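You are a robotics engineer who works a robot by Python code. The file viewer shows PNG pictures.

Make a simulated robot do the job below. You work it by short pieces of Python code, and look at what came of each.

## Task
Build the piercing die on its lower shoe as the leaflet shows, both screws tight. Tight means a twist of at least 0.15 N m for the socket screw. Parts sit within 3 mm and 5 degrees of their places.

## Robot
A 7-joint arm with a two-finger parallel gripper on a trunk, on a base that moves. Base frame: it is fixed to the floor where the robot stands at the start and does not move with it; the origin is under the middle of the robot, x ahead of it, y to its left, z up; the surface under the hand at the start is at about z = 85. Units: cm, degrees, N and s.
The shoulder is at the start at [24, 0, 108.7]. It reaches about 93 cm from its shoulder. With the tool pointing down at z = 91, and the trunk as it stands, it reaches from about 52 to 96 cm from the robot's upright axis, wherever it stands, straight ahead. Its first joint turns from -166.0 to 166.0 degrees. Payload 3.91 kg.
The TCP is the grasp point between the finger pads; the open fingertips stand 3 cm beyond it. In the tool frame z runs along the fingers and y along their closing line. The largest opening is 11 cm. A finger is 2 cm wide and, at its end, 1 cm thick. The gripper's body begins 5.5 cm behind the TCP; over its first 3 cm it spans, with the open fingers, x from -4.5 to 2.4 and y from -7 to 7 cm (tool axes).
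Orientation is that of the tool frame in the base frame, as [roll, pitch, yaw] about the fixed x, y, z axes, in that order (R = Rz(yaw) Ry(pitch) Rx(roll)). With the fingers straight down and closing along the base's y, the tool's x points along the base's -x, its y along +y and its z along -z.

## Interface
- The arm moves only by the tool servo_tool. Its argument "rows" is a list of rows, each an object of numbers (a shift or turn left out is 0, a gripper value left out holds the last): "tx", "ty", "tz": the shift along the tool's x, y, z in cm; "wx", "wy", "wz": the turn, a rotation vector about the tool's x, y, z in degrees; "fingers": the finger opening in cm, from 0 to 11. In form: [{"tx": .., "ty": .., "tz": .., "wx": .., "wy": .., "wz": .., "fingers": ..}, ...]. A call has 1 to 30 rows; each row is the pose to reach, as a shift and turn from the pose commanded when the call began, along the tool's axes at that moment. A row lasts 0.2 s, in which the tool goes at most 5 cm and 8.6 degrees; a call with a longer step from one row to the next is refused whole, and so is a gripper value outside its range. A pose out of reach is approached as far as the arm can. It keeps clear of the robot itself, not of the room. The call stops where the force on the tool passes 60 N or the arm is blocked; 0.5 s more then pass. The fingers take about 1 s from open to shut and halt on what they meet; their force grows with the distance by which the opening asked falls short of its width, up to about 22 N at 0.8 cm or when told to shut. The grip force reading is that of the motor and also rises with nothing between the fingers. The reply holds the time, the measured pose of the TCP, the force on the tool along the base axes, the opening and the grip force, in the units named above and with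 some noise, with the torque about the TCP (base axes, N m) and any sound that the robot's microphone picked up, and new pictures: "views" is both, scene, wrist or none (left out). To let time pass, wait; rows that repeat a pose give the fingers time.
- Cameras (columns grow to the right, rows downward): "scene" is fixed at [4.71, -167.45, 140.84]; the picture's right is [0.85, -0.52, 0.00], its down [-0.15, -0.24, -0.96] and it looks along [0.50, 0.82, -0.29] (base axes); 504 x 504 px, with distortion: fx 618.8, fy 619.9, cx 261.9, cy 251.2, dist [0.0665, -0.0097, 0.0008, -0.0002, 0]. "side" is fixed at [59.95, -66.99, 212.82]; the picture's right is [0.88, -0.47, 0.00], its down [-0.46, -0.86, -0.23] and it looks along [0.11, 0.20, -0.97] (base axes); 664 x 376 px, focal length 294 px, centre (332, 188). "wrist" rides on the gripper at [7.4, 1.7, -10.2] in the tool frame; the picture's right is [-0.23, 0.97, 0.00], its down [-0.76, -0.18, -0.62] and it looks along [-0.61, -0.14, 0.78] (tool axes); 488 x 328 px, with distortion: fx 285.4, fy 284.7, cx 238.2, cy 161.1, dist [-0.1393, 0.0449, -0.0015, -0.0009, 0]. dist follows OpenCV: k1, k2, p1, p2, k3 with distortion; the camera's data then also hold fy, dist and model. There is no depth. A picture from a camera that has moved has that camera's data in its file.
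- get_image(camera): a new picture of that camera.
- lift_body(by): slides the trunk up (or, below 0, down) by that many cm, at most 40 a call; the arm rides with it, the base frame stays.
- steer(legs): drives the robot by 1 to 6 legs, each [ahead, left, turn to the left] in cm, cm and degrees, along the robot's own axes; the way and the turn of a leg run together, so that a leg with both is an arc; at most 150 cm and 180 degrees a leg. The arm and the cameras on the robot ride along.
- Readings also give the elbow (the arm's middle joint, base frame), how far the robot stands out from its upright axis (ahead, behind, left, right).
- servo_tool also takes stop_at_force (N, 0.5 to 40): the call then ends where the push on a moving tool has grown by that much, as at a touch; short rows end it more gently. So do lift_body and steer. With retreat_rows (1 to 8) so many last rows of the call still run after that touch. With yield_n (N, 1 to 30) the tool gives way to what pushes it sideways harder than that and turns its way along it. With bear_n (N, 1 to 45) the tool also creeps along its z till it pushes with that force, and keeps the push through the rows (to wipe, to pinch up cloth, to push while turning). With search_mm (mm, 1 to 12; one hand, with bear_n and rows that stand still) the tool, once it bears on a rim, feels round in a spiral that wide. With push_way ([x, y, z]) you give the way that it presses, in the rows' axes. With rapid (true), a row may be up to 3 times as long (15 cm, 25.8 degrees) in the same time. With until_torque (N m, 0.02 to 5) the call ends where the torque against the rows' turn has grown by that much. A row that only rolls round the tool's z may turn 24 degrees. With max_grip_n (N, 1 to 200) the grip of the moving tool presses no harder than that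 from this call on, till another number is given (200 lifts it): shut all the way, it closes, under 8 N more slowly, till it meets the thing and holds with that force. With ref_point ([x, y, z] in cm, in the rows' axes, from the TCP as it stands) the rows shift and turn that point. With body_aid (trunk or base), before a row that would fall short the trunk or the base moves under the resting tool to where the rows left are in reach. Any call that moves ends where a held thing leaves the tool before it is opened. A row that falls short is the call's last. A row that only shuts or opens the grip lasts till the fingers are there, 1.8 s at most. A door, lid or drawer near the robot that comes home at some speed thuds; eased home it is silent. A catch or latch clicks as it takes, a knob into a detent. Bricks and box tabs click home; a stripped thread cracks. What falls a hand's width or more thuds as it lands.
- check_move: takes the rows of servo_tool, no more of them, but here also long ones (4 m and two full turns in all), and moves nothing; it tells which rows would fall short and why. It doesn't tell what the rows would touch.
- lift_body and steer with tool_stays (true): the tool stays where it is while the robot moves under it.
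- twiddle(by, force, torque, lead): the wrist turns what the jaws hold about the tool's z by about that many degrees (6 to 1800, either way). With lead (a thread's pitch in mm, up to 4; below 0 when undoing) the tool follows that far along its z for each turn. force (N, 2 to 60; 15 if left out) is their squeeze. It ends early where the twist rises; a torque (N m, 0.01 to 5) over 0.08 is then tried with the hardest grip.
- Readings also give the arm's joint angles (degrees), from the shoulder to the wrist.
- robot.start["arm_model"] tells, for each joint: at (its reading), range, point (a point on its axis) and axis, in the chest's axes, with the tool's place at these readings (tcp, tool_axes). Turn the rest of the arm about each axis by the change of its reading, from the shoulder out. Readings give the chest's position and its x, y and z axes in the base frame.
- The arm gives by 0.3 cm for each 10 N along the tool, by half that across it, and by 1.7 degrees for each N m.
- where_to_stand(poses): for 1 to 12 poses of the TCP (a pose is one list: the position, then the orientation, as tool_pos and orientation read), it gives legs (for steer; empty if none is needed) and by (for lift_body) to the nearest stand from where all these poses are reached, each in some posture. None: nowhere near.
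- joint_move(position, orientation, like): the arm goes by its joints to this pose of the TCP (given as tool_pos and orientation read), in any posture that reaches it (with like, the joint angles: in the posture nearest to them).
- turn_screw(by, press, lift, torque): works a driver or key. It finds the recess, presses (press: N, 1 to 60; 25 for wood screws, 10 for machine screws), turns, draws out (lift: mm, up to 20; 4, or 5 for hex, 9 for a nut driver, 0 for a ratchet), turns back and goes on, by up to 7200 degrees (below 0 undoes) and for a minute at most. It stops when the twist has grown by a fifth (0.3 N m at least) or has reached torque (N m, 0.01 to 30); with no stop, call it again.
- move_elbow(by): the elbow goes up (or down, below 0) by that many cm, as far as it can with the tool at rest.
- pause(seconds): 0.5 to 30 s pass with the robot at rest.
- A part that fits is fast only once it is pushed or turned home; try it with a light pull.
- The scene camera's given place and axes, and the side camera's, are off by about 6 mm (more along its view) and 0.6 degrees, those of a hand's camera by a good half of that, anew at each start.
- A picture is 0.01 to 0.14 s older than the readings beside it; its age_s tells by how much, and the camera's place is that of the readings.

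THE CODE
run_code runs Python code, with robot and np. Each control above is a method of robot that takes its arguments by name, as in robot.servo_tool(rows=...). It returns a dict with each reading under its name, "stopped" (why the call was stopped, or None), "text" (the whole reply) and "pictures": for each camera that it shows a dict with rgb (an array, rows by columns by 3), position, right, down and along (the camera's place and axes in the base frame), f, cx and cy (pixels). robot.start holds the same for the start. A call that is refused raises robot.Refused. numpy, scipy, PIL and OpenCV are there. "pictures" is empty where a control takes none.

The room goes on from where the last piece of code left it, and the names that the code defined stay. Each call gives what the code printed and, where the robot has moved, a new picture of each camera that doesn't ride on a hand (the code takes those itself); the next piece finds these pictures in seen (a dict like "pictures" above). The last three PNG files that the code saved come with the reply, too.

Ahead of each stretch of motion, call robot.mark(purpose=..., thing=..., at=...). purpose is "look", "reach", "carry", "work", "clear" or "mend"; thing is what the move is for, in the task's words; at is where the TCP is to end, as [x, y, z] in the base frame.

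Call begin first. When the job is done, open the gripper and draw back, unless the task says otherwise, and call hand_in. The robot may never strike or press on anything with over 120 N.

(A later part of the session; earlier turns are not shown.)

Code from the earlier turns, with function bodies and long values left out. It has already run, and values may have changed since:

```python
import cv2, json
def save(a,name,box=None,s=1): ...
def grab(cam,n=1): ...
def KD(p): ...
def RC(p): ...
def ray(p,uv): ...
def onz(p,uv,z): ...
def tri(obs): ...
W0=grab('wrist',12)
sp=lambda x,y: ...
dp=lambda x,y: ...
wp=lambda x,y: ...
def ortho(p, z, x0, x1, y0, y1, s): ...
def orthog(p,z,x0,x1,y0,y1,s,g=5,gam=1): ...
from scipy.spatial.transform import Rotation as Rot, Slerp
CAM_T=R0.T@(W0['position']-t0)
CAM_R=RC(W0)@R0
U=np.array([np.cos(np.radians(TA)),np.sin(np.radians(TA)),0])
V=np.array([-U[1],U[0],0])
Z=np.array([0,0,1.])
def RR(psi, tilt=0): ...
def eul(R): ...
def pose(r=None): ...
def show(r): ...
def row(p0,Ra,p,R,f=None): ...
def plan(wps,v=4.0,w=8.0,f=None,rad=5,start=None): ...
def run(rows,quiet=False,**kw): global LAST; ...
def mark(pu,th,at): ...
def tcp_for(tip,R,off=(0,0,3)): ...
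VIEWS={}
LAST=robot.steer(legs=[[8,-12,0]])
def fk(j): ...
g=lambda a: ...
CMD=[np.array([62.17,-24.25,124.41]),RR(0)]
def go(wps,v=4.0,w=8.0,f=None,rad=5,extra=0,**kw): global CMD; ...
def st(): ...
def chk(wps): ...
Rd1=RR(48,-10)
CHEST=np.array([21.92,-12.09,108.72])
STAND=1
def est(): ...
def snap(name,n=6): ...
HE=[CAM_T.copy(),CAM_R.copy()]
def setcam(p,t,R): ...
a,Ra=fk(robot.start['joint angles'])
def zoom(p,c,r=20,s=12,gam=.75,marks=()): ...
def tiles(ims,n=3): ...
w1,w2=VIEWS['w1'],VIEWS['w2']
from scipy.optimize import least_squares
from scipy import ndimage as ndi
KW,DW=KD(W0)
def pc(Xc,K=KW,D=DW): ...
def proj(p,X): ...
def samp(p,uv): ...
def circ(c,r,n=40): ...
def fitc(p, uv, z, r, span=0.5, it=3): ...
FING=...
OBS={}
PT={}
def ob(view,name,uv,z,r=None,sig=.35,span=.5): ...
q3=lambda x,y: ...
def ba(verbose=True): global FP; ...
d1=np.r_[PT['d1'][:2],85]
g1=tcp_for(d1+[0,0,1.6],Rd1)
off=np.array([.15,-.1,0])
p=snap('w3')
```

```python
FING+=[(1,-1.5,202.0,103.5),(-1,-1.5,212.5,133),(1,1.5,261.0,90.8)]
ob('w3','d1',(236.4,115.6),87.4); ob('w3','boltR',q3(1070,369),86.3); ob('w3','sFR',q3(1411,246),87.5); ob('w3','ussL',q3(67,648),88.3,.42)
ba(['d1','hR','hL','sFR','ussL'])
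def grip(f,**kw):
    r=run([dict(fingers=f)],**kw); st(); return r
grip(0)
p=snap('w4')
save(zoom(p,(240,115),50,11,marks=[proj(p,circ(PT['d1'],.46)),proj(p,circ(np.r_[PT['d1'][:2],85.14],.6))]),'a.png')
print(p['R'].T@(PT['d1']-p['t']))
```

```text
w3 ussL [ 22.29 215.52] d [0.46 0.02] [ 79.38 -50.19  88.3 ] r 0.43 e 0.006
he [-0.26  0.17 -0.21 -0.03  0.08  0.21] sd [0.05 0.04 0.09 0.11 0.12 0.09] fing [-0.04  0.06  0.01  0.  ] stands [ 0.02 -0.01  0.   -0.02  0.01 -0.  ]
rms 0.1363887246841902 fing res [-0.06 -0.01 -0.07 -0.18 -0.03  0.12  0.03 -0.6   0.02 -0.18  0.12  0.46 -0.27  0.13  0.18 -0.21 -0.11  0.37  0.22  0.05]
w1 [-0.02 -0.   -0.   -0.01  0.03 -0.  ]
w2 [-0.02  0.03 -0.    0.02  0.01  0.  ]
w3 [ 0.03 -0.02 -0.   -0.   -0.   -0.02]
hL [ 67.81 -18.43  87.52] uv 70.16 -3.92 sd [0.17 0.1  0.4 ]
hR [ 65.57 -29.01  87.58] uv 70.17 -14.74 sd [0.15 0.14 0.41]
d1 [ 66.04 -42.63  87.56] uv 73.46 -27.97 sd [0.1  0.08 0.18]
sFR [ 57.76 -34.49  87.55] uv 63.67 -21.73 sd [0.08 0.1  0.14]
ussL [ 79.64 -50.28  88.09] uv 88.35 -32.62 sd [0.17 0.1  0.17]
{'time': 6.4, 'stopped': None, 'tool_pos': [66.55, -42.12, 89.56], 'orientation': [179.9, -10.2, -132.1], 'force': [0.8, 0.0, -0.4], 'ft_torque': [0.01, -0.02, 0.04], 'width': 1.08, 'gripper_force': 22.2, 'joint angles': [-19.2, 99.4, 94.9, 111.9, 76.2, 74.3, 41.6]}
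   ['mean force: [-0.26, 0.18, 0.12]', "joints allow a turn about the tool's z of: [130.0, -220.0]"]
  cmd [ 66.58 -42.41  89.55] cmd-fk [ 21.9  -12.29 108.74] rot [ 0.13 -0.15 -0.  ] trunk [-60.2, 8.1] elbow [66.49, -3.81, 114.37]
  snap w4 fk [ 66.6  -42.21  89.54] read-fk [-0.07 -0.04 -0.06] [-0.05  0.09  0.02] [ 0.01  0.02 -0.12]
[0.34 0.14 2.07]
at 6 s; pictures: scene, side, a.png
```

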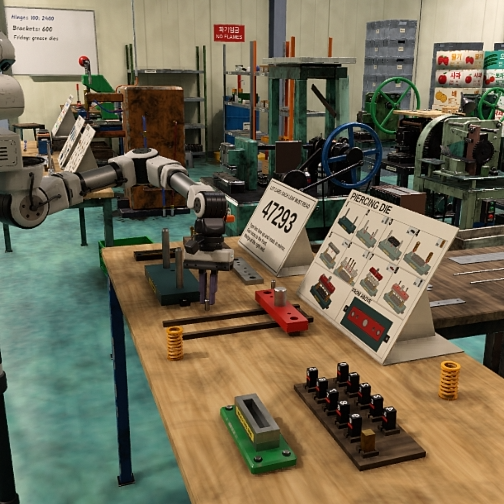

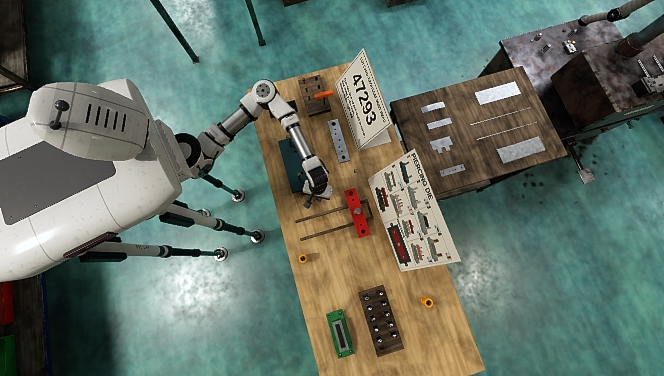

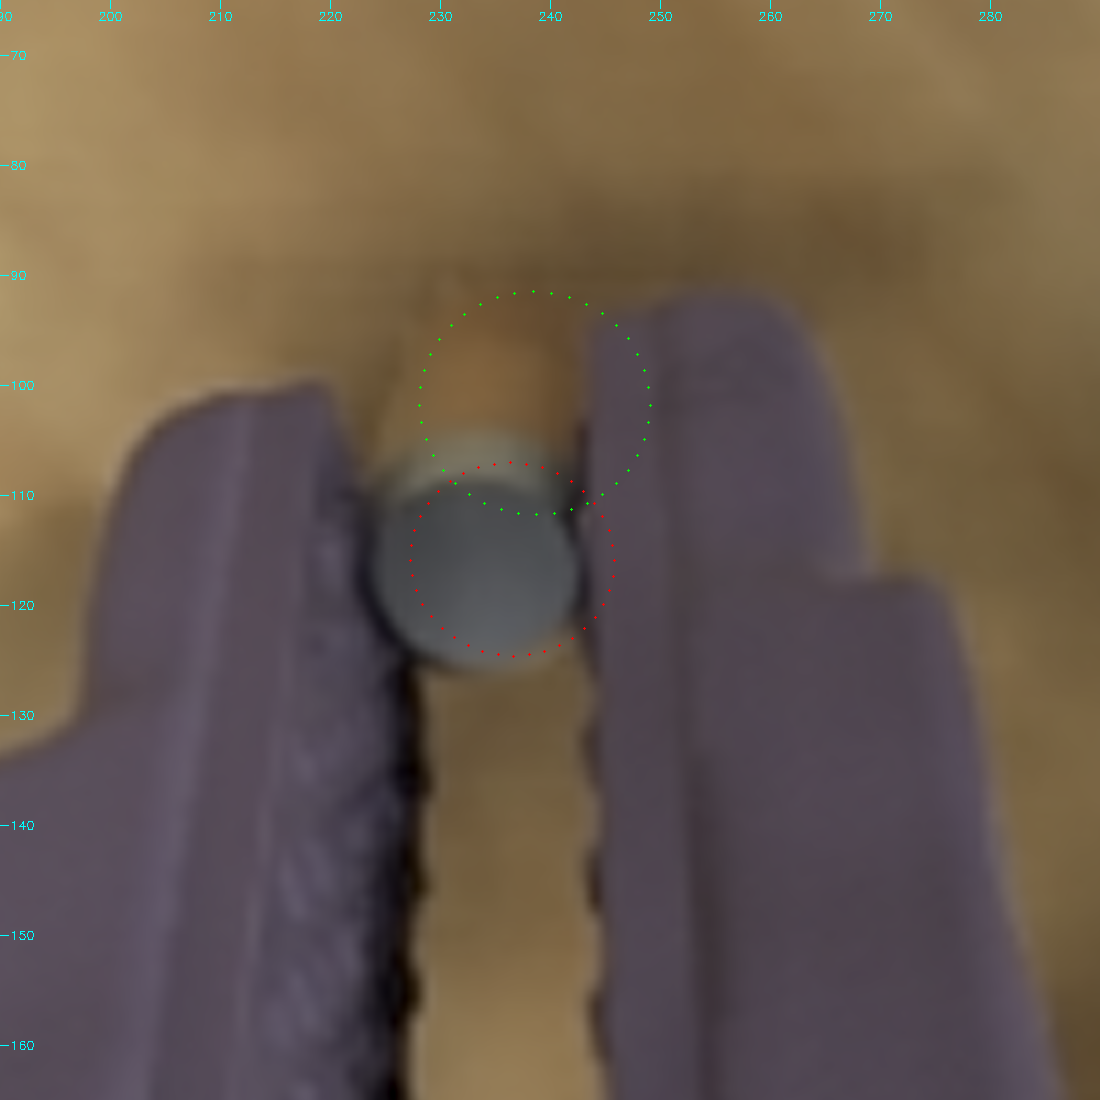

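```python
def box(x0,x1,y0,y1,z0,z1,s=.4):
    g=np.meshgrid(*[np.linspace(a,b,int((b-a)/s)+2) for a,b in((x0,x1),(y0,y1),(z0,z1))]); X=np.stack([a.ravel() for a in g],1)
    m=np.isclose(X,[x0,y0,z0]).any(1)|np.isclose(X,[x1,y1,z1]).any(1); return X[m]
def toolpts(w):
    h=w/2
    return dict(f=np.vstack([box(-1.05,1.05,h,h+1.15,0,3),box(-1.05,1.05,-h-1.15,-h,0,3),box(-1.1,1.1,h,h+1.7,-5.5,0),box(-1.1,1.1,-h-1.7,-h,-5.5,0)]),b=box(-4.5,2.4,-7,7,-12,-5.5,.6),c=CAM_T+box(-2,2,-2,2,-3,.5,.6)@CAM_R)
def tw(u,v,z): return u*U+v*V+z*Z
CYL={'postL':(tw(69.2,-.85,0),.9,98.5),'postR':(tw(69.2,-17.85,0),.85,98.5)}
def clear(wps,w,v=4,rad=5,start=None,cyl=None):
    s=start or CMD; rows=plan(wps,v/6,8/6,None,rad,start=s); out={}; TP=toolpts(w)
    for r in rows:
        t=s[0]+s[1]@[r['tx'],r['ty'],r['tz']]; R=s[1]@Rot.from_rotvec([r['wx'],r['wy'],r['wz']],degrees=True).as_matrix()
        for k,P in TP.items():
            X=t+P@R.T
            for n,(c,rr,zt) in (cyl or CYL).items():
                a=np.linalg.norm(X[:,:2]-c[:2],axis=1)-rr; b=X[:,2]-zt
                d=np.where((a>0)&(b>0),np.hypot(a,b),np.maximum(a,b)).min(); out[k,n]=min(out.get((k,n),99),d)
    print('clear',{k:round(float(x),2) for k,x in out.items() if x<4}); return min(out.values())
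p=VIEWS['w4']; tip=p['R'].T@(np.r_[PT['d1'][:2],85]-p['t']); tip[1]=0; print(tip)
hR=np.r_[PT['hR'][:2],87.55]
off=np.array([0,-.15,0])
T=lambda x:(tcp_for(x,Rd1,tip)+off,Rd1)
wps=[T(tw(73.5,-28,90.5)),T(tw(76,-12,92)),T(hR+[0,0,4]),T(hR+[0,0,.5])]
if clear(wps,1.2,3,3)>.6:
    mark('carry','dowel pin',T(hR-[0,0,1.2])[0])
    go(wps,v=3,rad=3)
    p=snap('w5')
    tp=p['t']+p['R']@tip; print(tp,tp-hR)
    save(zoom(p,(240,110),40,13,.6,marks=[proj(p,circ(hR,.6)),proj(p,circ(tp+[0,0,.14],.6))]),'a.png')
    save(255*(p['rgb']/255)**.7,'b.png',(0,0,488,240),3)
```

```text
[-0.12  0.    4.59]
clear {('f', 'postR'): 1.34, ('b', 'postL'): 3.93, ('b', 'postR'): 0.98}
{'time': 9.1, 'stopped': 'stopped in row 12: the held thing left the tool; the commanded pose is now the measured one', 'tool_pos': [65.97, -28.76, 92.61], 'orientation': [179.9, -10.2, -132.1], 'force': [0.5, -0.7, -1.3], 'ft_torque': [0.0, -0.03, -0.01], 'width': 0.01, 'gripper_force': 17.5, 'joint angles': [-42.3, 100.4, 88.6, 125.3, 72.8, 78.6, 50.5]}
   ["joints allow a turn about the tool's z of: [120.0, -230.0]", 'stopped in row 12: the held thing left the tool; the commanded pose is now the measured one']
STOPPED
  cmd [ 66.01 -28.95  92.66] cmd-fk [ 21.9  -12.29 108.74] rot [ 0.13 -0.15 -0.  ] trunk [-60.2, 8.1] elbow [60.67, 9.14, 115.17]
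  snap w5 fk [ 66.03 -28.75  92.64] read-fk [-0.   -0.06 -0.  ] [-0.06 -0.01 -0.03] [-0.   -0.01 -0.04]
[ 65.56 -29.26  88.1 ] [-0.01 -0.25  0.55]
at 10 s; pictures: scene, side, a.png, b.png
```

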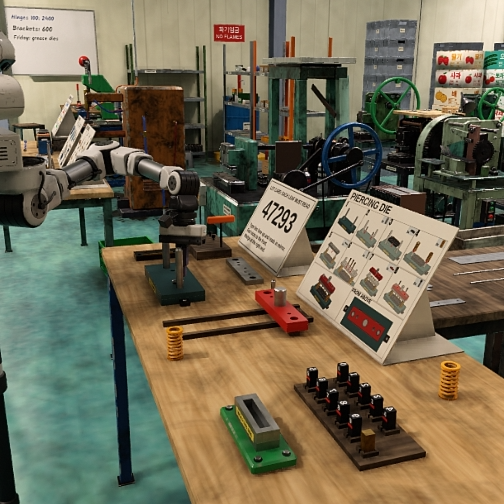

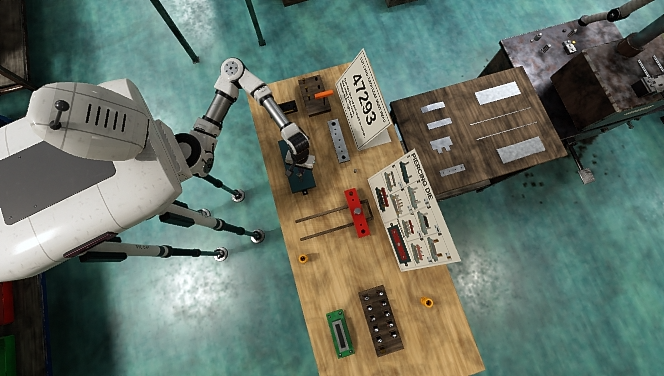

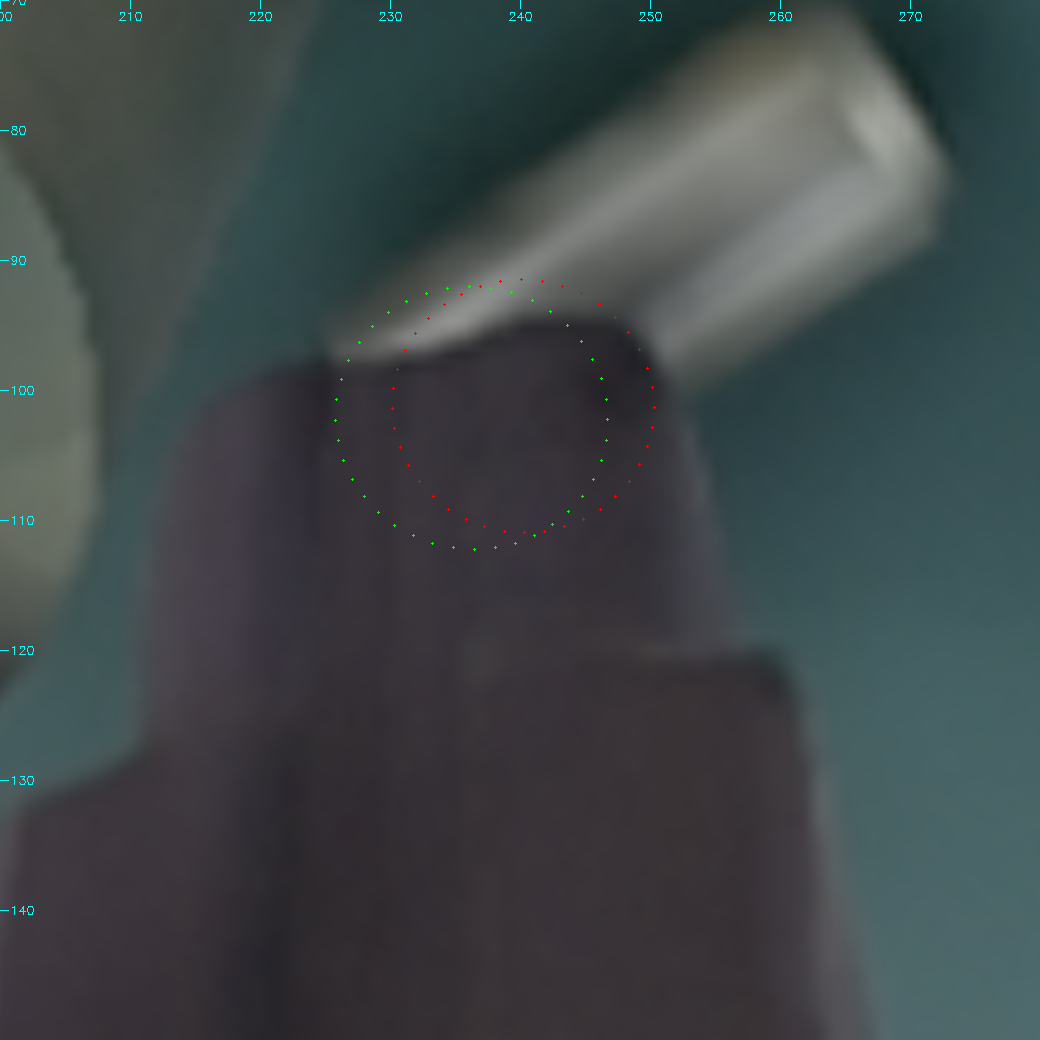

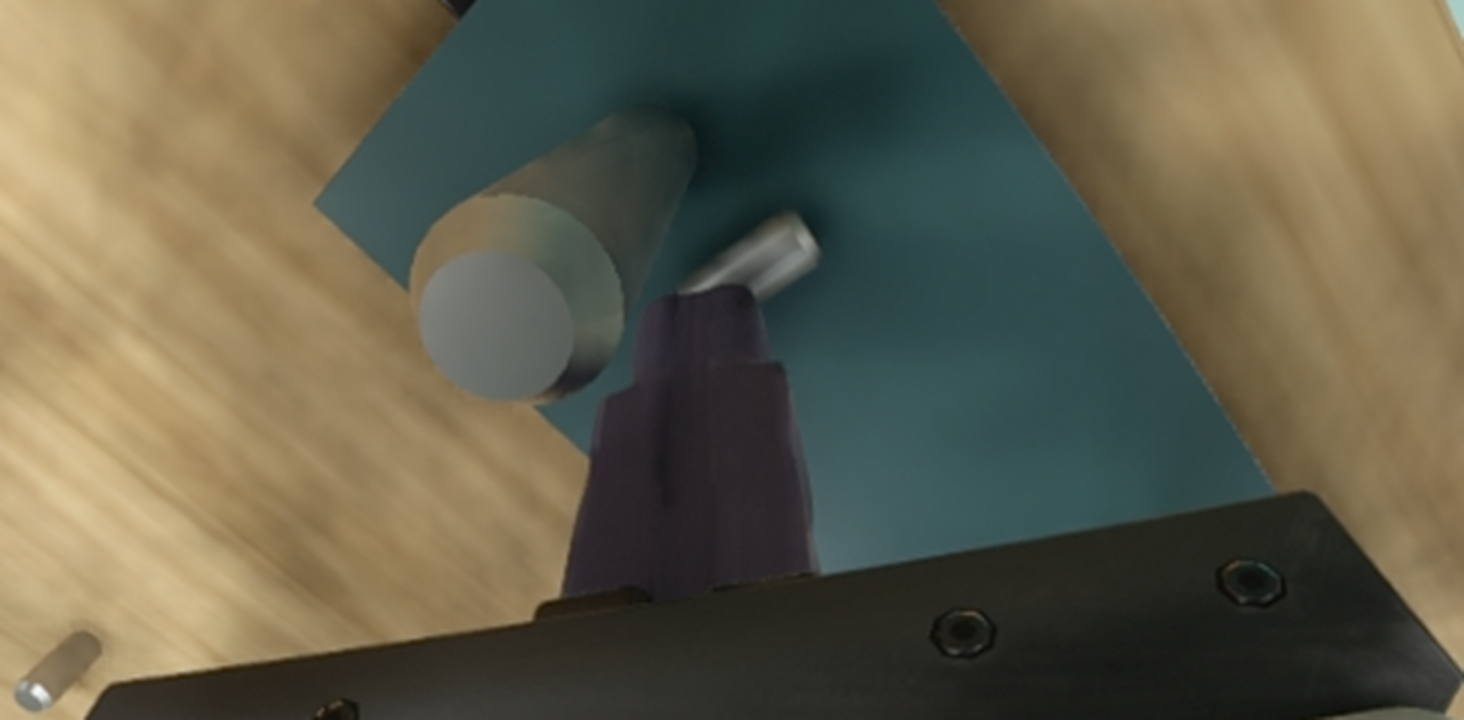

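```python
p=snap('w6')
save(255*(p['rgb']/255)**.7,'b.png',(0,0,488,240),3)
save(zoom(p,(245,95),40,13,.6,marks=[proj(p,circ(hR,.6))]),'a.png')
s=grab('scene',10); save(zoom(s,(182,285),35,14,.6),'c.png')
```

```text
snap w6 fk [ 66.03 -28.75  92.64] read-fk [-0.   -0.06 -0.  ] [-0.06 -0.01 -0.03] [-0.   -0.01 -0.04]
at 10 s; pictures: b.png, a.png, c.png
```

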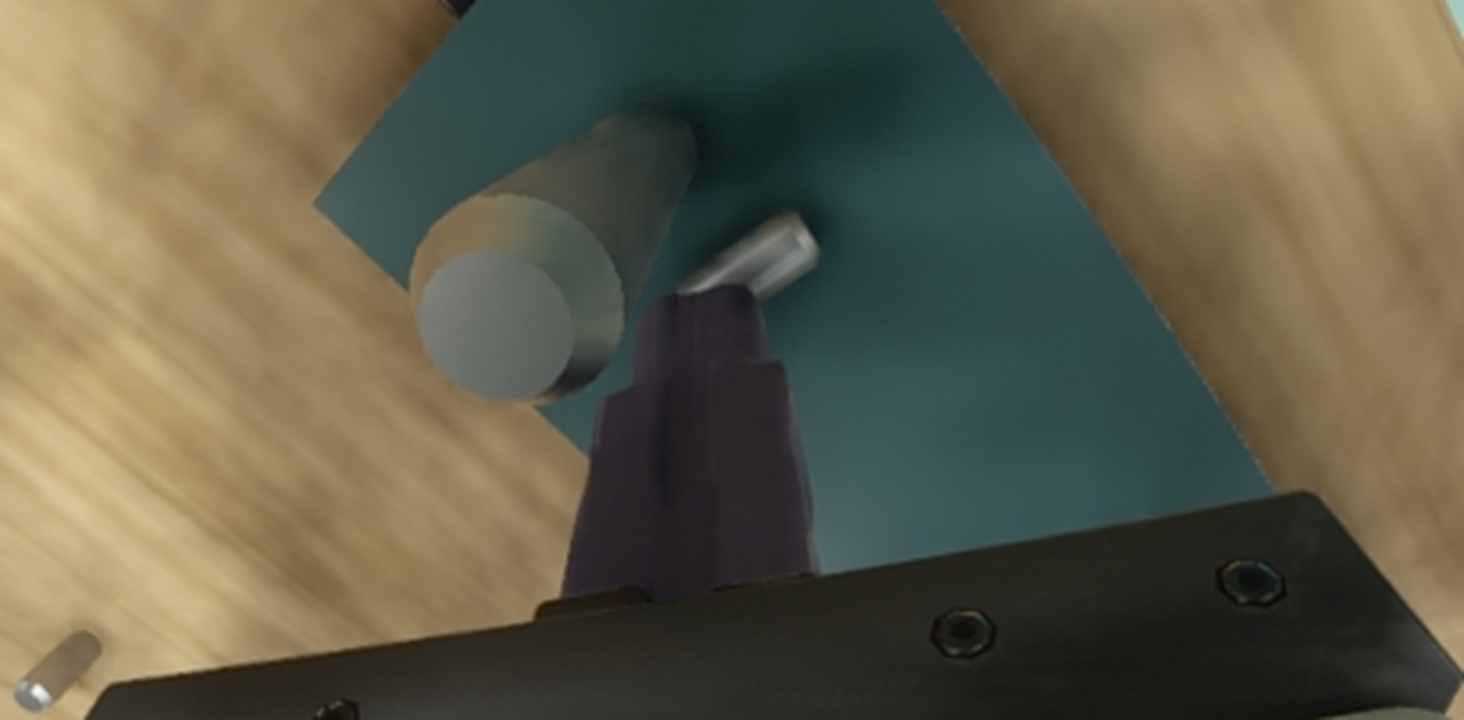

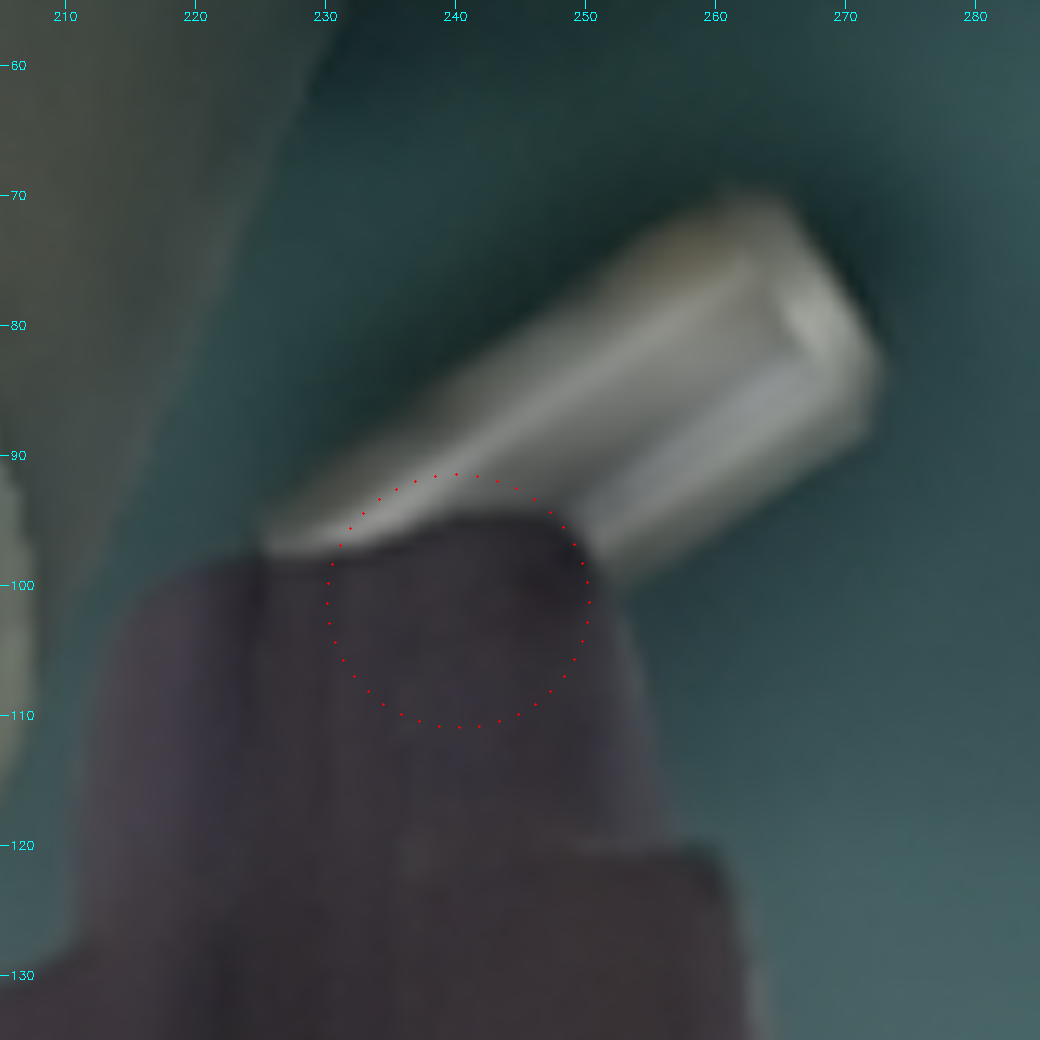

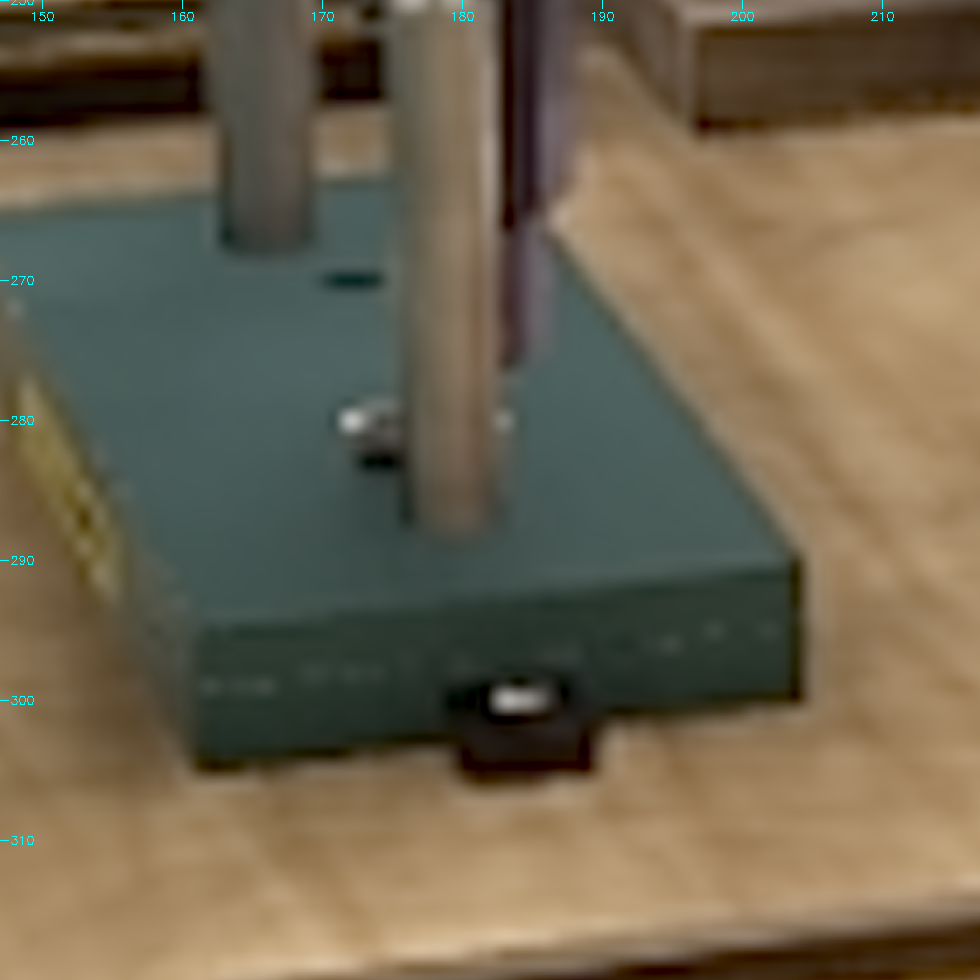

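```python
del VIEWS['w6']
ob('w0','sFRb',wp(186,124),85); ob('w2','sFRb',q3(1085,156),85); ob('w3','sFRb',q3(1318,211),85)
ob('w5','sBR',q3(314,205),87.5); ob('w5','postR',q3(496,325),98,.55,span=.25); ob('w5','d2',q3(33,695),87.5)
ba(['sFR','sFRb','sBR','postR','postL','d1','d2','hR'])
p=VIEWS['w5']
print(fitc(p,q3(496,325),PT['postR'][2],.5,.25))
E=onz(p,[(269.5,77.5),(225,95.5),(261,69.5),(272,88.5),(253,100.5)],88.15); print(E,E@U,E@V)
def cylm(a,b,r,ch=.15):
    a=np.array(a,float);b=np.array(b,float); d=(b-a)/np.linalg.norm(b-a); e=np.cross(d,[.3,.2,.9]); e/=np.linalg.norm(e); g=np.cross(d,e); t=np.linspace(0,2*np.pi,30,endpoint=False)[:,None]; C=np.cos(t)*e+np.sin(t)*g
    return np.vstack([a+C*(r-ch),a+d*ch+C*r,b-d*ch+C*r,b+C*(r-ch)])
ims=[]
for v in('w5','w0','w1'):
    q=VIEWS[v]; c=proj(q,PT['d2']-[0,0,1.4])[0]
    ims.append(zoom(q,c,20,12,.8,[proj(q,circ(PT['d2']-[0,0,.15],.6)),proj(q,circ(np.r_[PT['d2'][:2],85.15],.6)),proj(q,circ(np.r_[PT['d2'][:2],84.65],.6))]))
save(tiles(ims),'a.png')
```

```text
w5 postR [164.72 109.07] d [-0.11  1.24] [ 63.94 -31.8   98.  ] r 0.60 e 0.003
he [-0.25  0.17 -0.2  -0.    0.07  0.19] sd [0.05 0.03 0.09 0.11 0.1  0.08] fing [-0.04  0.06  0.01  0.  ] stands [ 0.01 -0.    0.   -0.01  0.   -0.  ]
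rms 0.14929240845559527 fing res [-0.06  0.03 -0.06 -0.16 -0.04  0.09  0.02 -0.66  0.02 -0.16  0.13  0.47 -0.26  0.11  0.18 -0.2  -0.11  0.37  0.23  0.04]
w2 [-0.01  0.03  0.01  0.02  0.01  0.01]
w3 [ 0.05 -0.02 -0.01 -0.   -0.01 -0.03]
w5 [-0.02 -0.01 -0.   -0.    0.   -0.01]
hR [ 65.6  -29.01  87.52] uv 70.20 -14.74 sd [0.15 0.13 0.39]
postL [ 67.54 -15.18  98.3 ] uv 69.23 -0.81 sd [0.17 0.09 0.33]
d1 [ 66.06 -42.63  87.54] uv 73.48 -27.96 sd [0.09 0.08 0.17]
d2 [ 87.21 -39.11  87.31] uv 93.43 -20.13 sd [0.24 0.12 0.21]
sFR [ 57.77 -34.47  87.52] uv 63.68 -21.70 sd [0.08 0.09 0.14]
postR [ 64.   -31.83  97.79] uv 69.22 -17.82 sd [0.14 0.09 0.3 ]
sBR [ 68.46 -36.81  87.58] uv 74.62 -21.77 sd [0.09 0.09 0.15]
sFRb [ 57.76 -34.5   84.85] uv 63.67 -21.74 sd [0.08 0.1  0.15]
(array([164.72, 109.06]), array([ 64.  , -31.83,  97.79]), np.float64(0.6178615554508233), np.float64(0.003106557271469579))
[[ 63.31 -28.58  88.15]
 [ 65.6  -30.01  88.15]
 [ 63.23 -29.23  88.15]
 [ 63.71 -28.09  88.15]
 [ 64.91 -28.54  88.15]] [67.87 70.41 67.93 68.16 69.42] [-14.8  -15.72 -15.44 -14.23 -14.42]
at 10 s; pictures: a.png
```

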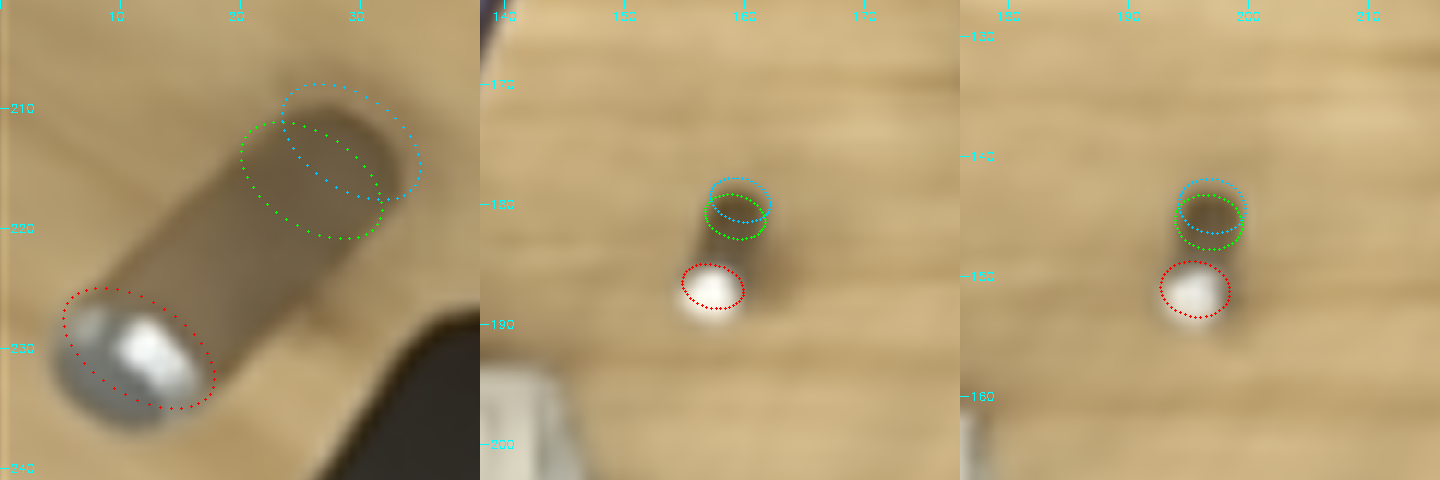

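```python
ZT=84.8; ZS=87.55
CYL={'postL':(tw(69.22,-.82,0),.9,98.4),'postR':(tw(69.22,-17.82,0),.82,97.9)}
def hd(a): return np.array([np.cos(np.radians(a)),np.sin(np.radians(a)),0])
ax=hd(-19.2); sd_=hd(70.8); e0=tw(67.87,-14.81,ZS+.6)
Rp=RR(160.8,45); C=e0+ax*2.03+sd_*.2-Z*.55
gp=tcp_for(C,Rp,(.96,0,3)); pre=gp-Rp[:,2]*2.5
CMD=[est()[0]+[0,-.1,0],est()[1]]
wps=[(CMD[0]+[.7,1,10],RR(65,-3)),(tw(80,-15.5,102),RR(145,35)),(pre-Rp[:,2]*3,Rp),(pre,Rp)]
clear(wps,1.9); clear([(gp,Rp)],1.9,start=(pre,Rp)); chk(wps+[(gp,Rp)]); print(len(plan(wps,start=CMD)))
tipL=Rp.T@(e0+sd_*.2-gp); print(tipL)
hL=np.r_[PT['hL'][:2],ZS]; hR=np.r_[PT['hR'][:2],ZS]
for nm,h_,ps in[('R',hR,125),('R',hR,140),('R',hR,30),('L',hL,210),('L',hL,300)]:
    Rq=RR(ps,-45); t=tcp_for(h_-Z*.5,Rq,tipL); print(nm,ps); clear([(t,Rq)],2,start=(t+Z*5,Rq)); chk(wps+[(gp,Rp),(gp-Rp[:,2]*4,Rp),(t+Z*16,Rq),(t,Rq)])
```

```text
clear {('f', 'postR'): 0.31, ('b', 'postR'): 1.67}
clear {('f', 'postR'): 0.1, ('b', 'postR'): 1.65}
every row is in reach
18
[-0.86  0.    4.05]
R 125
clear {('f', 'postR'): 0.27, ('b', 'postL'): 1.61}
would fall short: row 8 (row 8: joint 4 at its end (1 is at the shoulder); short by 15.9 cm and 0.0 degrees; the last pose is in reach with the trunk moved by -20.0 cm; with body_aid the robot looks for a place from which the rows are in reach)
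R 140
clear {('f', 'postR'): 0.21, ('b', 'postL'): 3.93}
would fall short: row 7, 8 (row 7: joint 4 at its end (1 is at the shoulder); short by 1.0 cm and 7.0 degrees; the last pose is in reach with the trunk moved by -20.0 cm; with body_aid the robot looks for a place from which the rows are in reach)
R 30
clear {('f', 'postR'): 1.36, ('b', 'postL'): 3.1}
every row is in reach
L 210
clear {('f', 'postL'): 0.18, ('b', 'postR'): 1.87}
would fall short: row 8 (row 8: joint 4 at its end (1 is at the shoulder); short by 12.1 cm and 0.0 degrees; the last pose is in reach with the trunk moved by 5.0 cm; with body_aid the robot looks for a place from which the rows are in reach)
L 300
clear {('f', 'postL'): 1.43, ('b', 'postR'): 2.22}
would fall short: row 7 (row 7: joint 2, 6 at its end (1 is at the shoulder); short by 3.1 cm and 38.0 degrees; another posture of the arm reaches the last pose; with body_aid the robot looks for a place from which the rows are in reach)
at 10 s; pictures: scene, side
```

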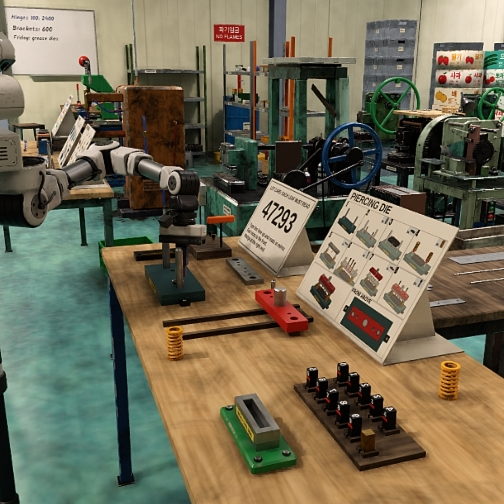

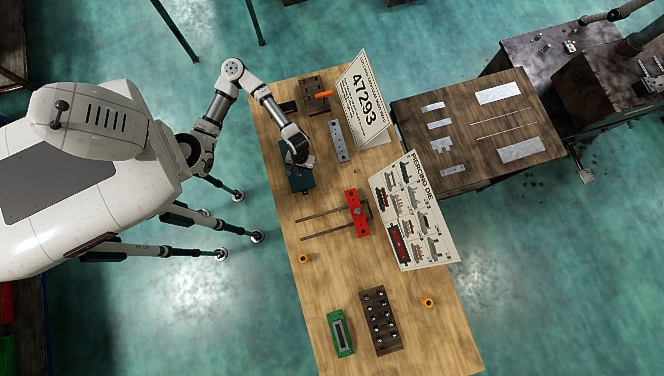

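```python
pre=gp-Rp[:,2]*3+sd_*.15
wps=[(CMD[0]+[1,1.5,10],RR(65,-3)),(tw(80,-14.5,102),RR(145,35)),(pre-Rp[:,2]*3,Rp),(pre,Rp)]
clear(wps,1.9)
mark('mend','dowel pin',gp)
go(wps,v=3,f=1.9)
p=snap('w7')
def postm(n,zs=(ZS,)): return np.vstack([circ(np.r_[CYL[n][0][:2],z],CYL[n][1]) for z in zs])
save(255*(p['rgb']/255)**.7,'b.png',(0,0,488,240),3)
save(zoom(p,(245,95),55,10,.7,marks=[proj(p,circ(hR,.6)),proj(p,cylm(e0,e0+ax*2.8,.6,.25)),proj(p,postm('postR',(ZS,ZS+1.5)))]),'a.png')
```

```text
clear {('f', 'postR'): 0.65, ('b', 'postR'): 1.69}
{'time': 14.1, 'stopped': None, 'tool_pos': [68.47, -29.98, 92.55], 'orientation': [-179.6, 45.0, -18.9], 'force': [0.3, 1.4, 0.2], 'ft_torque': [0.02, 0.0, 0.0], 'width': 1.9, 'gripper_force': 0.1, 'joint angles': [-17.9, 107.3, 110.4, 91.5, 39.8, 101.8, -45.8]}
   ["joints allow a turn about the tool's z of: [230.0, -140.0]"]
  cmd [ 68.71 -30.11  92.52] cmd-fk [ 21.98 -12.18 108.75] rot [-0.23  0.17 -0.02] trunk [-60.2, 8.1] elbow [66.01, -4.5, 118.31]
  snap w7 fk [ 68.64 -30.02  92.49] read-fk [-0.05 -0.1   0.08] [-0.17  0.04  0.06] [-0.04  0.03 -0.09]
at 14 s; pictures: scene, side, b.png, a.png
```

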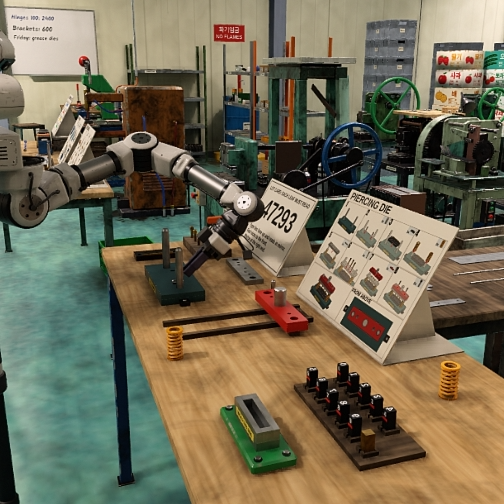

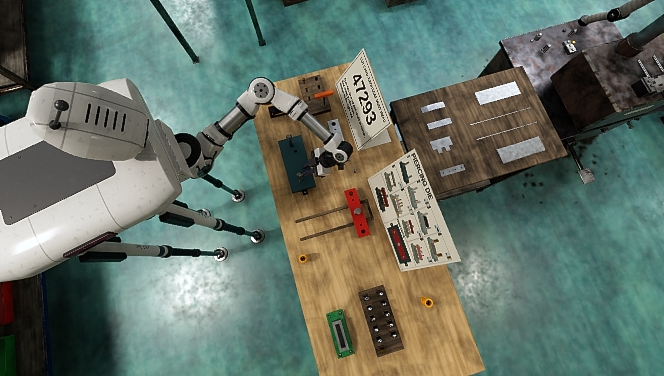

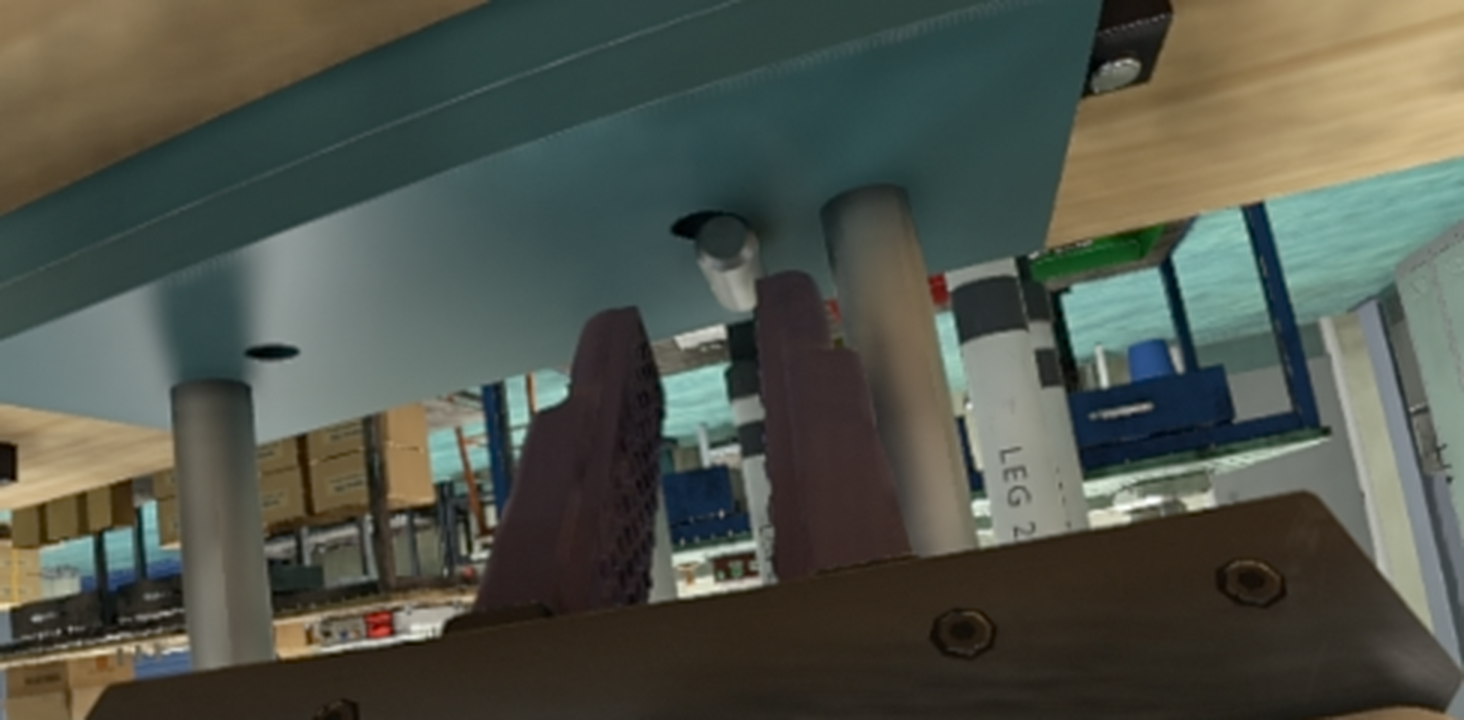

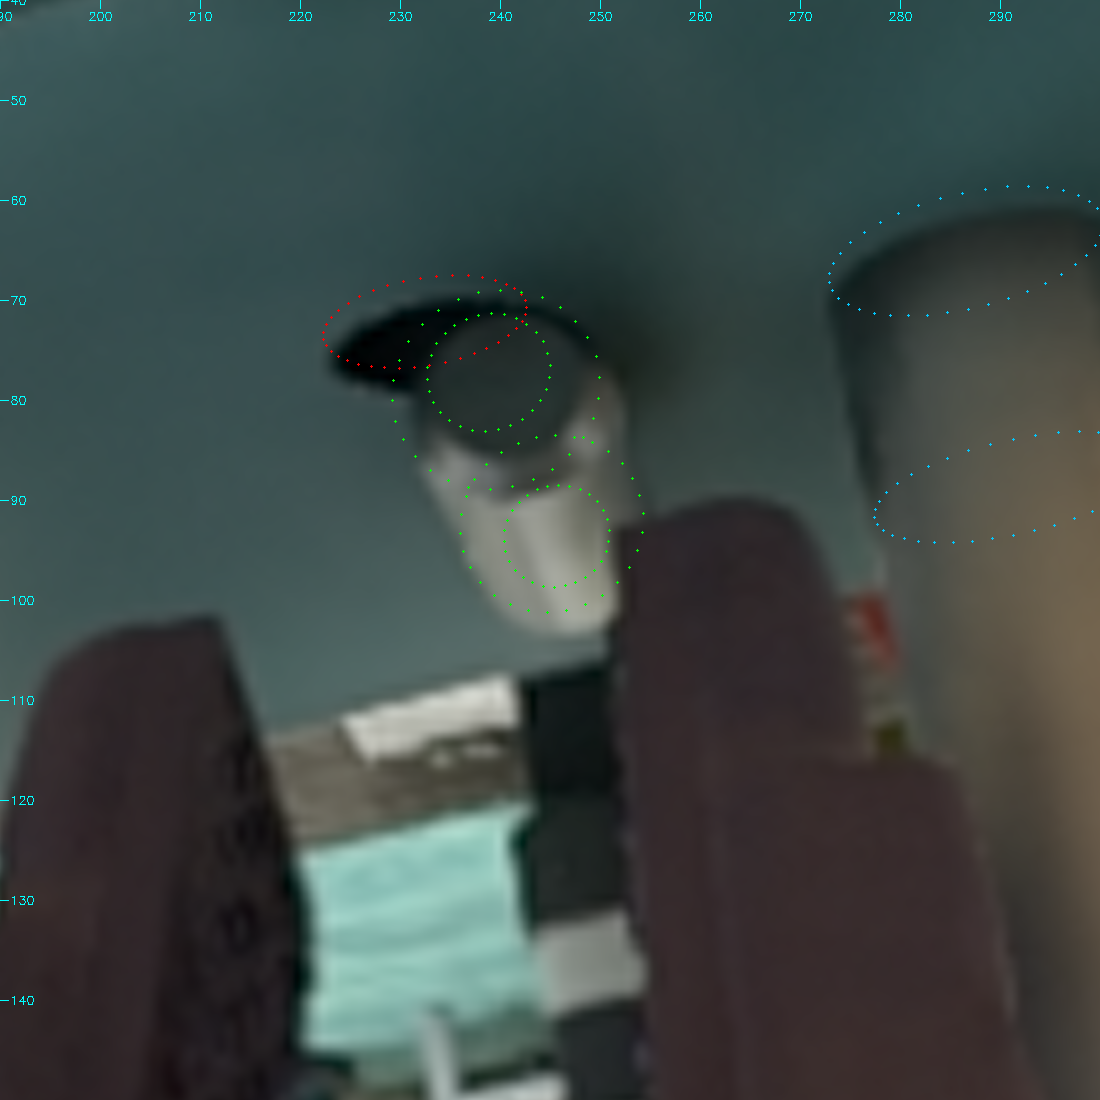

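```python
ob('w7','hL',q3(272,352),87.7,.6,span=.4); ob('w7','hR',(233.6,74.6),87.7); ob('w7','sFR',q3(1045,249),87.7); ob('w7','boltR',q3(1116,76),86.3)
ba(['hL','hR','sFR','sFRb','sBR','postR','postL','d1','d2','plL','plR','usL','usR'])
ZS=float(np.mean([PT[n][2] for n in('hL','hR','sFR')])); print(ZS)
p=VIEWS['w7']; q=VIEWS['w5']
E=onz(q,[(269.5,77.5),(225,95.5),(261,69.5),(272,88.5),(253,100.5)],ZS+.6); print(E@U,E@V)
e0=E[0]; hR=np.r_[PT['hR'][:2],ZS]
for n,r_ in(('postL',.9),('postR',.8)): CYL[n]=(PT[n].copy(),r_,PT[n][2])
save(tiles([zoom(v,(250,90),40,9,.7,marks=[proj(v,circ(hR,.6)),proj(v,cylm(e0,e0+ax*2.8,.6,.2)),proj(v,postm('postR',(ZS,ZS+1.5)))]) for v in(p,q)],2),'a.png')
print([p['R'].T@(x-p['t']) for x in(e0,e0+ax*2.8,np.r_[PT['postR'][:2],88.5])])
```

```text
w7 hL [ 90.43 117.06] d [0.27 0.23] [ 67.74 -18.51  87.7 ] r 0.61 e 0.014
he [-0.25  0.18 -0.21 -0.02  0.12  0.22] sd [0.05 0.03 0.06 0.1  0.09 0.07] fing [-0.04  0.06  0.01  0.01] stands [ 0.02 -0.02  0.   -0.02  0.02 -0.  ]
rms 0.15888520967124092 fing res [-0.02 -0.02 -0.03 -0.18 -0.03  0.14  0.04 -0.58  0.01 -0.17  0.12  0.47 -0.25  0.13  0.16 -0.2  -0.12  0.39  0.24  0.06]
w3 [ 0.04 -0.02 -0.01 -0.   -0.01 -0.03]
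w5 [-0.02 -0.02 -0.   -0.    0.   -0.01]
w7 [ 0.01  0.01  0.01  0.   -0.   -0.01]
hL [ 67.72 -18.45  87.69] uv 70.08 -3.96 sd [0.08 0.08 0.08]
hR [ 65.53 -29.    87.67] uv 70.13 -14.74 sd [0.08 0.08 0.08]
plL [ 89.67 -14.29  86.07] uv 90.68 4.66 sd [0.35 0.11 0.44]
plR [ 85.69 -30.88  86.22] uv 90.24 -12.39 sd [0.33 0.16 0.47]
usR [ 76.55 -64.1   88.29] uv 88.21 -46.78 sd [0.34 0.6  0.61]
postL [ 67.47 -15.21  98.4 ] uv 69.16 -0.85 sd [0.15 0.08 0.29]
d1 [ 66.02 -42.64  87.59] uv 73.44 -27.98 sd [0.09 0.08 0.14]
d2 [ 87.12 -39.1   87.37] uv 93.35 -20.13 sd [0.23 0.12 0.19]
sFR [ 57.77 -34.55  87.61] uv 63.69 -21.78 sd [0.08 0.08 0.08]
postR [ 63.95 -31.81  97.84] uv 69.17 -17.82 sd [0.14 0.09 0.29]
sBR [ 68.44 -36.82  87.59] uv 74.60 -21.78 sd [0.09 0.08 0.13]
usL [ 80.02 -47.4   88.36] uv 88.13 -29.73 sd [0.19 0.1  0.25]
sFRb [ 57.74 -34.54  84.89] uv 63.66 -21.78 sd [0.08 0.09 0.12]
87.65555639955979
[67.83 70.36 67.89 68.13 69.38] [-14.82 -15.74 -15.47 -14.26 -14.45]
[array([-0.92,  0.48,  6.9 ]), array([1.06, 0.48, 4.92]), array([0.1 , 3.29, 5.51])]
at 14 s; pictures: a.png
```

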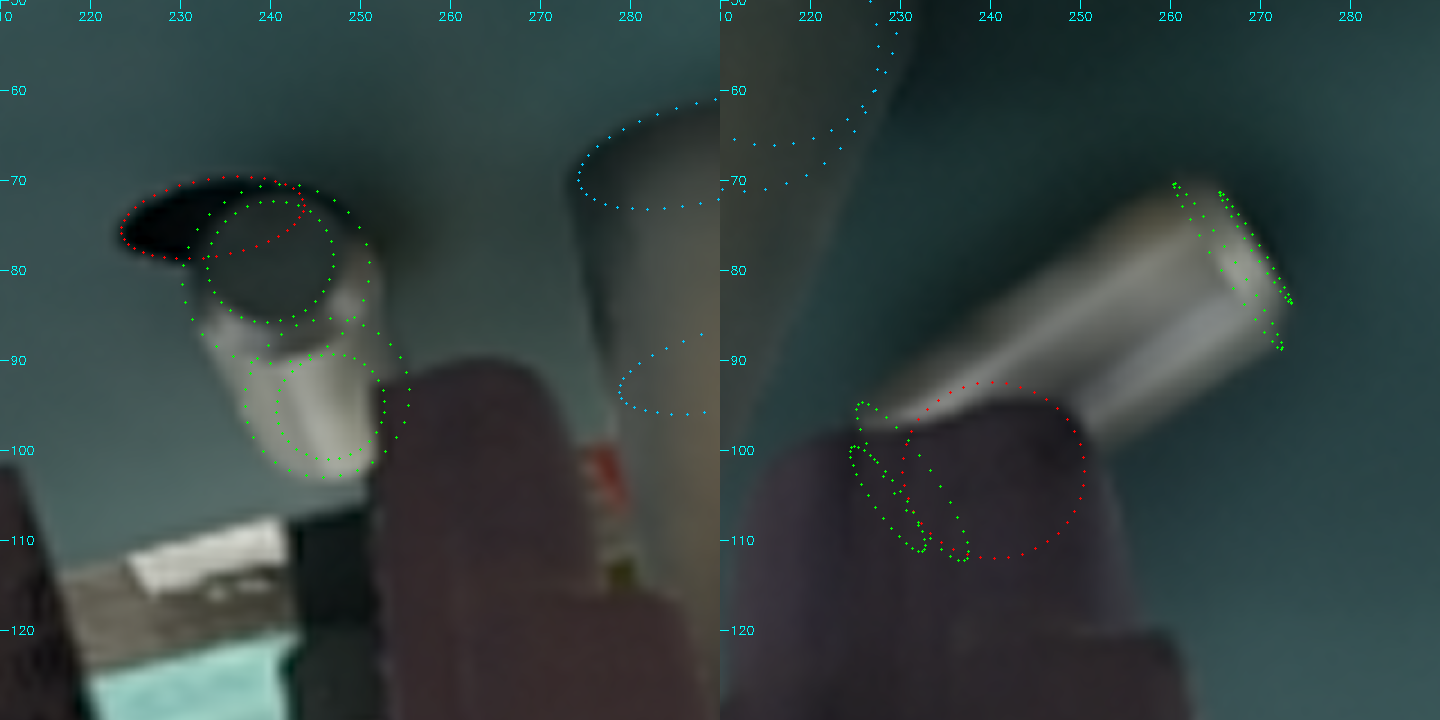

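```python
ZT=84.85
p=VIEWS['w7']; off=CMD[0]-p['t']
C=e0+ax*2.0+sd_*.2-Z*.56
gp=tcp_for(C,p['R'],(.96,0,3))
mark('mend','dowel pin',gp)
go([(gp+off-Rp[:,2]*1.8,Rp),(gp+off,Rp)],v=.5,rad=.5,stop_at_force=5)
p=snap('w8')
save(zoom(p,(240,115),45,11,.6,marks=[proj(p,circ(hR,.6)),proj(p,cylm(e0,e0+ax*2.8,.6,.2)),proj(p,postm('postR',(ZS,ZS+1.5)))]),'a.png')
print([p['R'].T@(x-p['t']) for x in(e0,e0+ax*2.8)],p['t']+p['R']@[.96,0,3])
```

```text
{'time': 16.0, 'stopped': None, 'tool_pos': [66.79, -29.42, 90.7], 'orientation': [-179.7, 44.9, -19.0], 'force': [0.8, -0.7, 2.1], 'ft_torque': [-0.04, 0.0, 0.04], 'width': 1.9, 'gripper_force': 0.0, 'joint angles': [-19.0, 107.1, 111.8, 95.9, 40.3, 98.0, -46.7]}
   ["joints allow a turn about the tool's z of: [230.0, -140.0]"]
  cmd [ 66.65 -29.68  90.53] cmd-fk [ 21.84 -12.18 108.62] rot [-0.15  0.16  0.  ] trunk [-60.2, 8.1] elbow [65.86, -3.97, 118.05]
  snap w8 fk [ 66.73 -29.59  90.63] read-fk [-0.02 -0.04  0.01] [0.06 0.17 0.07] [ 0.07 -0.08  0.03]
[array([-0.87,  0.22,  4.22]), array([1.11, 0.22, 2.24])] [ 65.38 -29.1   87.82]
at 16 s; pictures: scene, side, a.png
```

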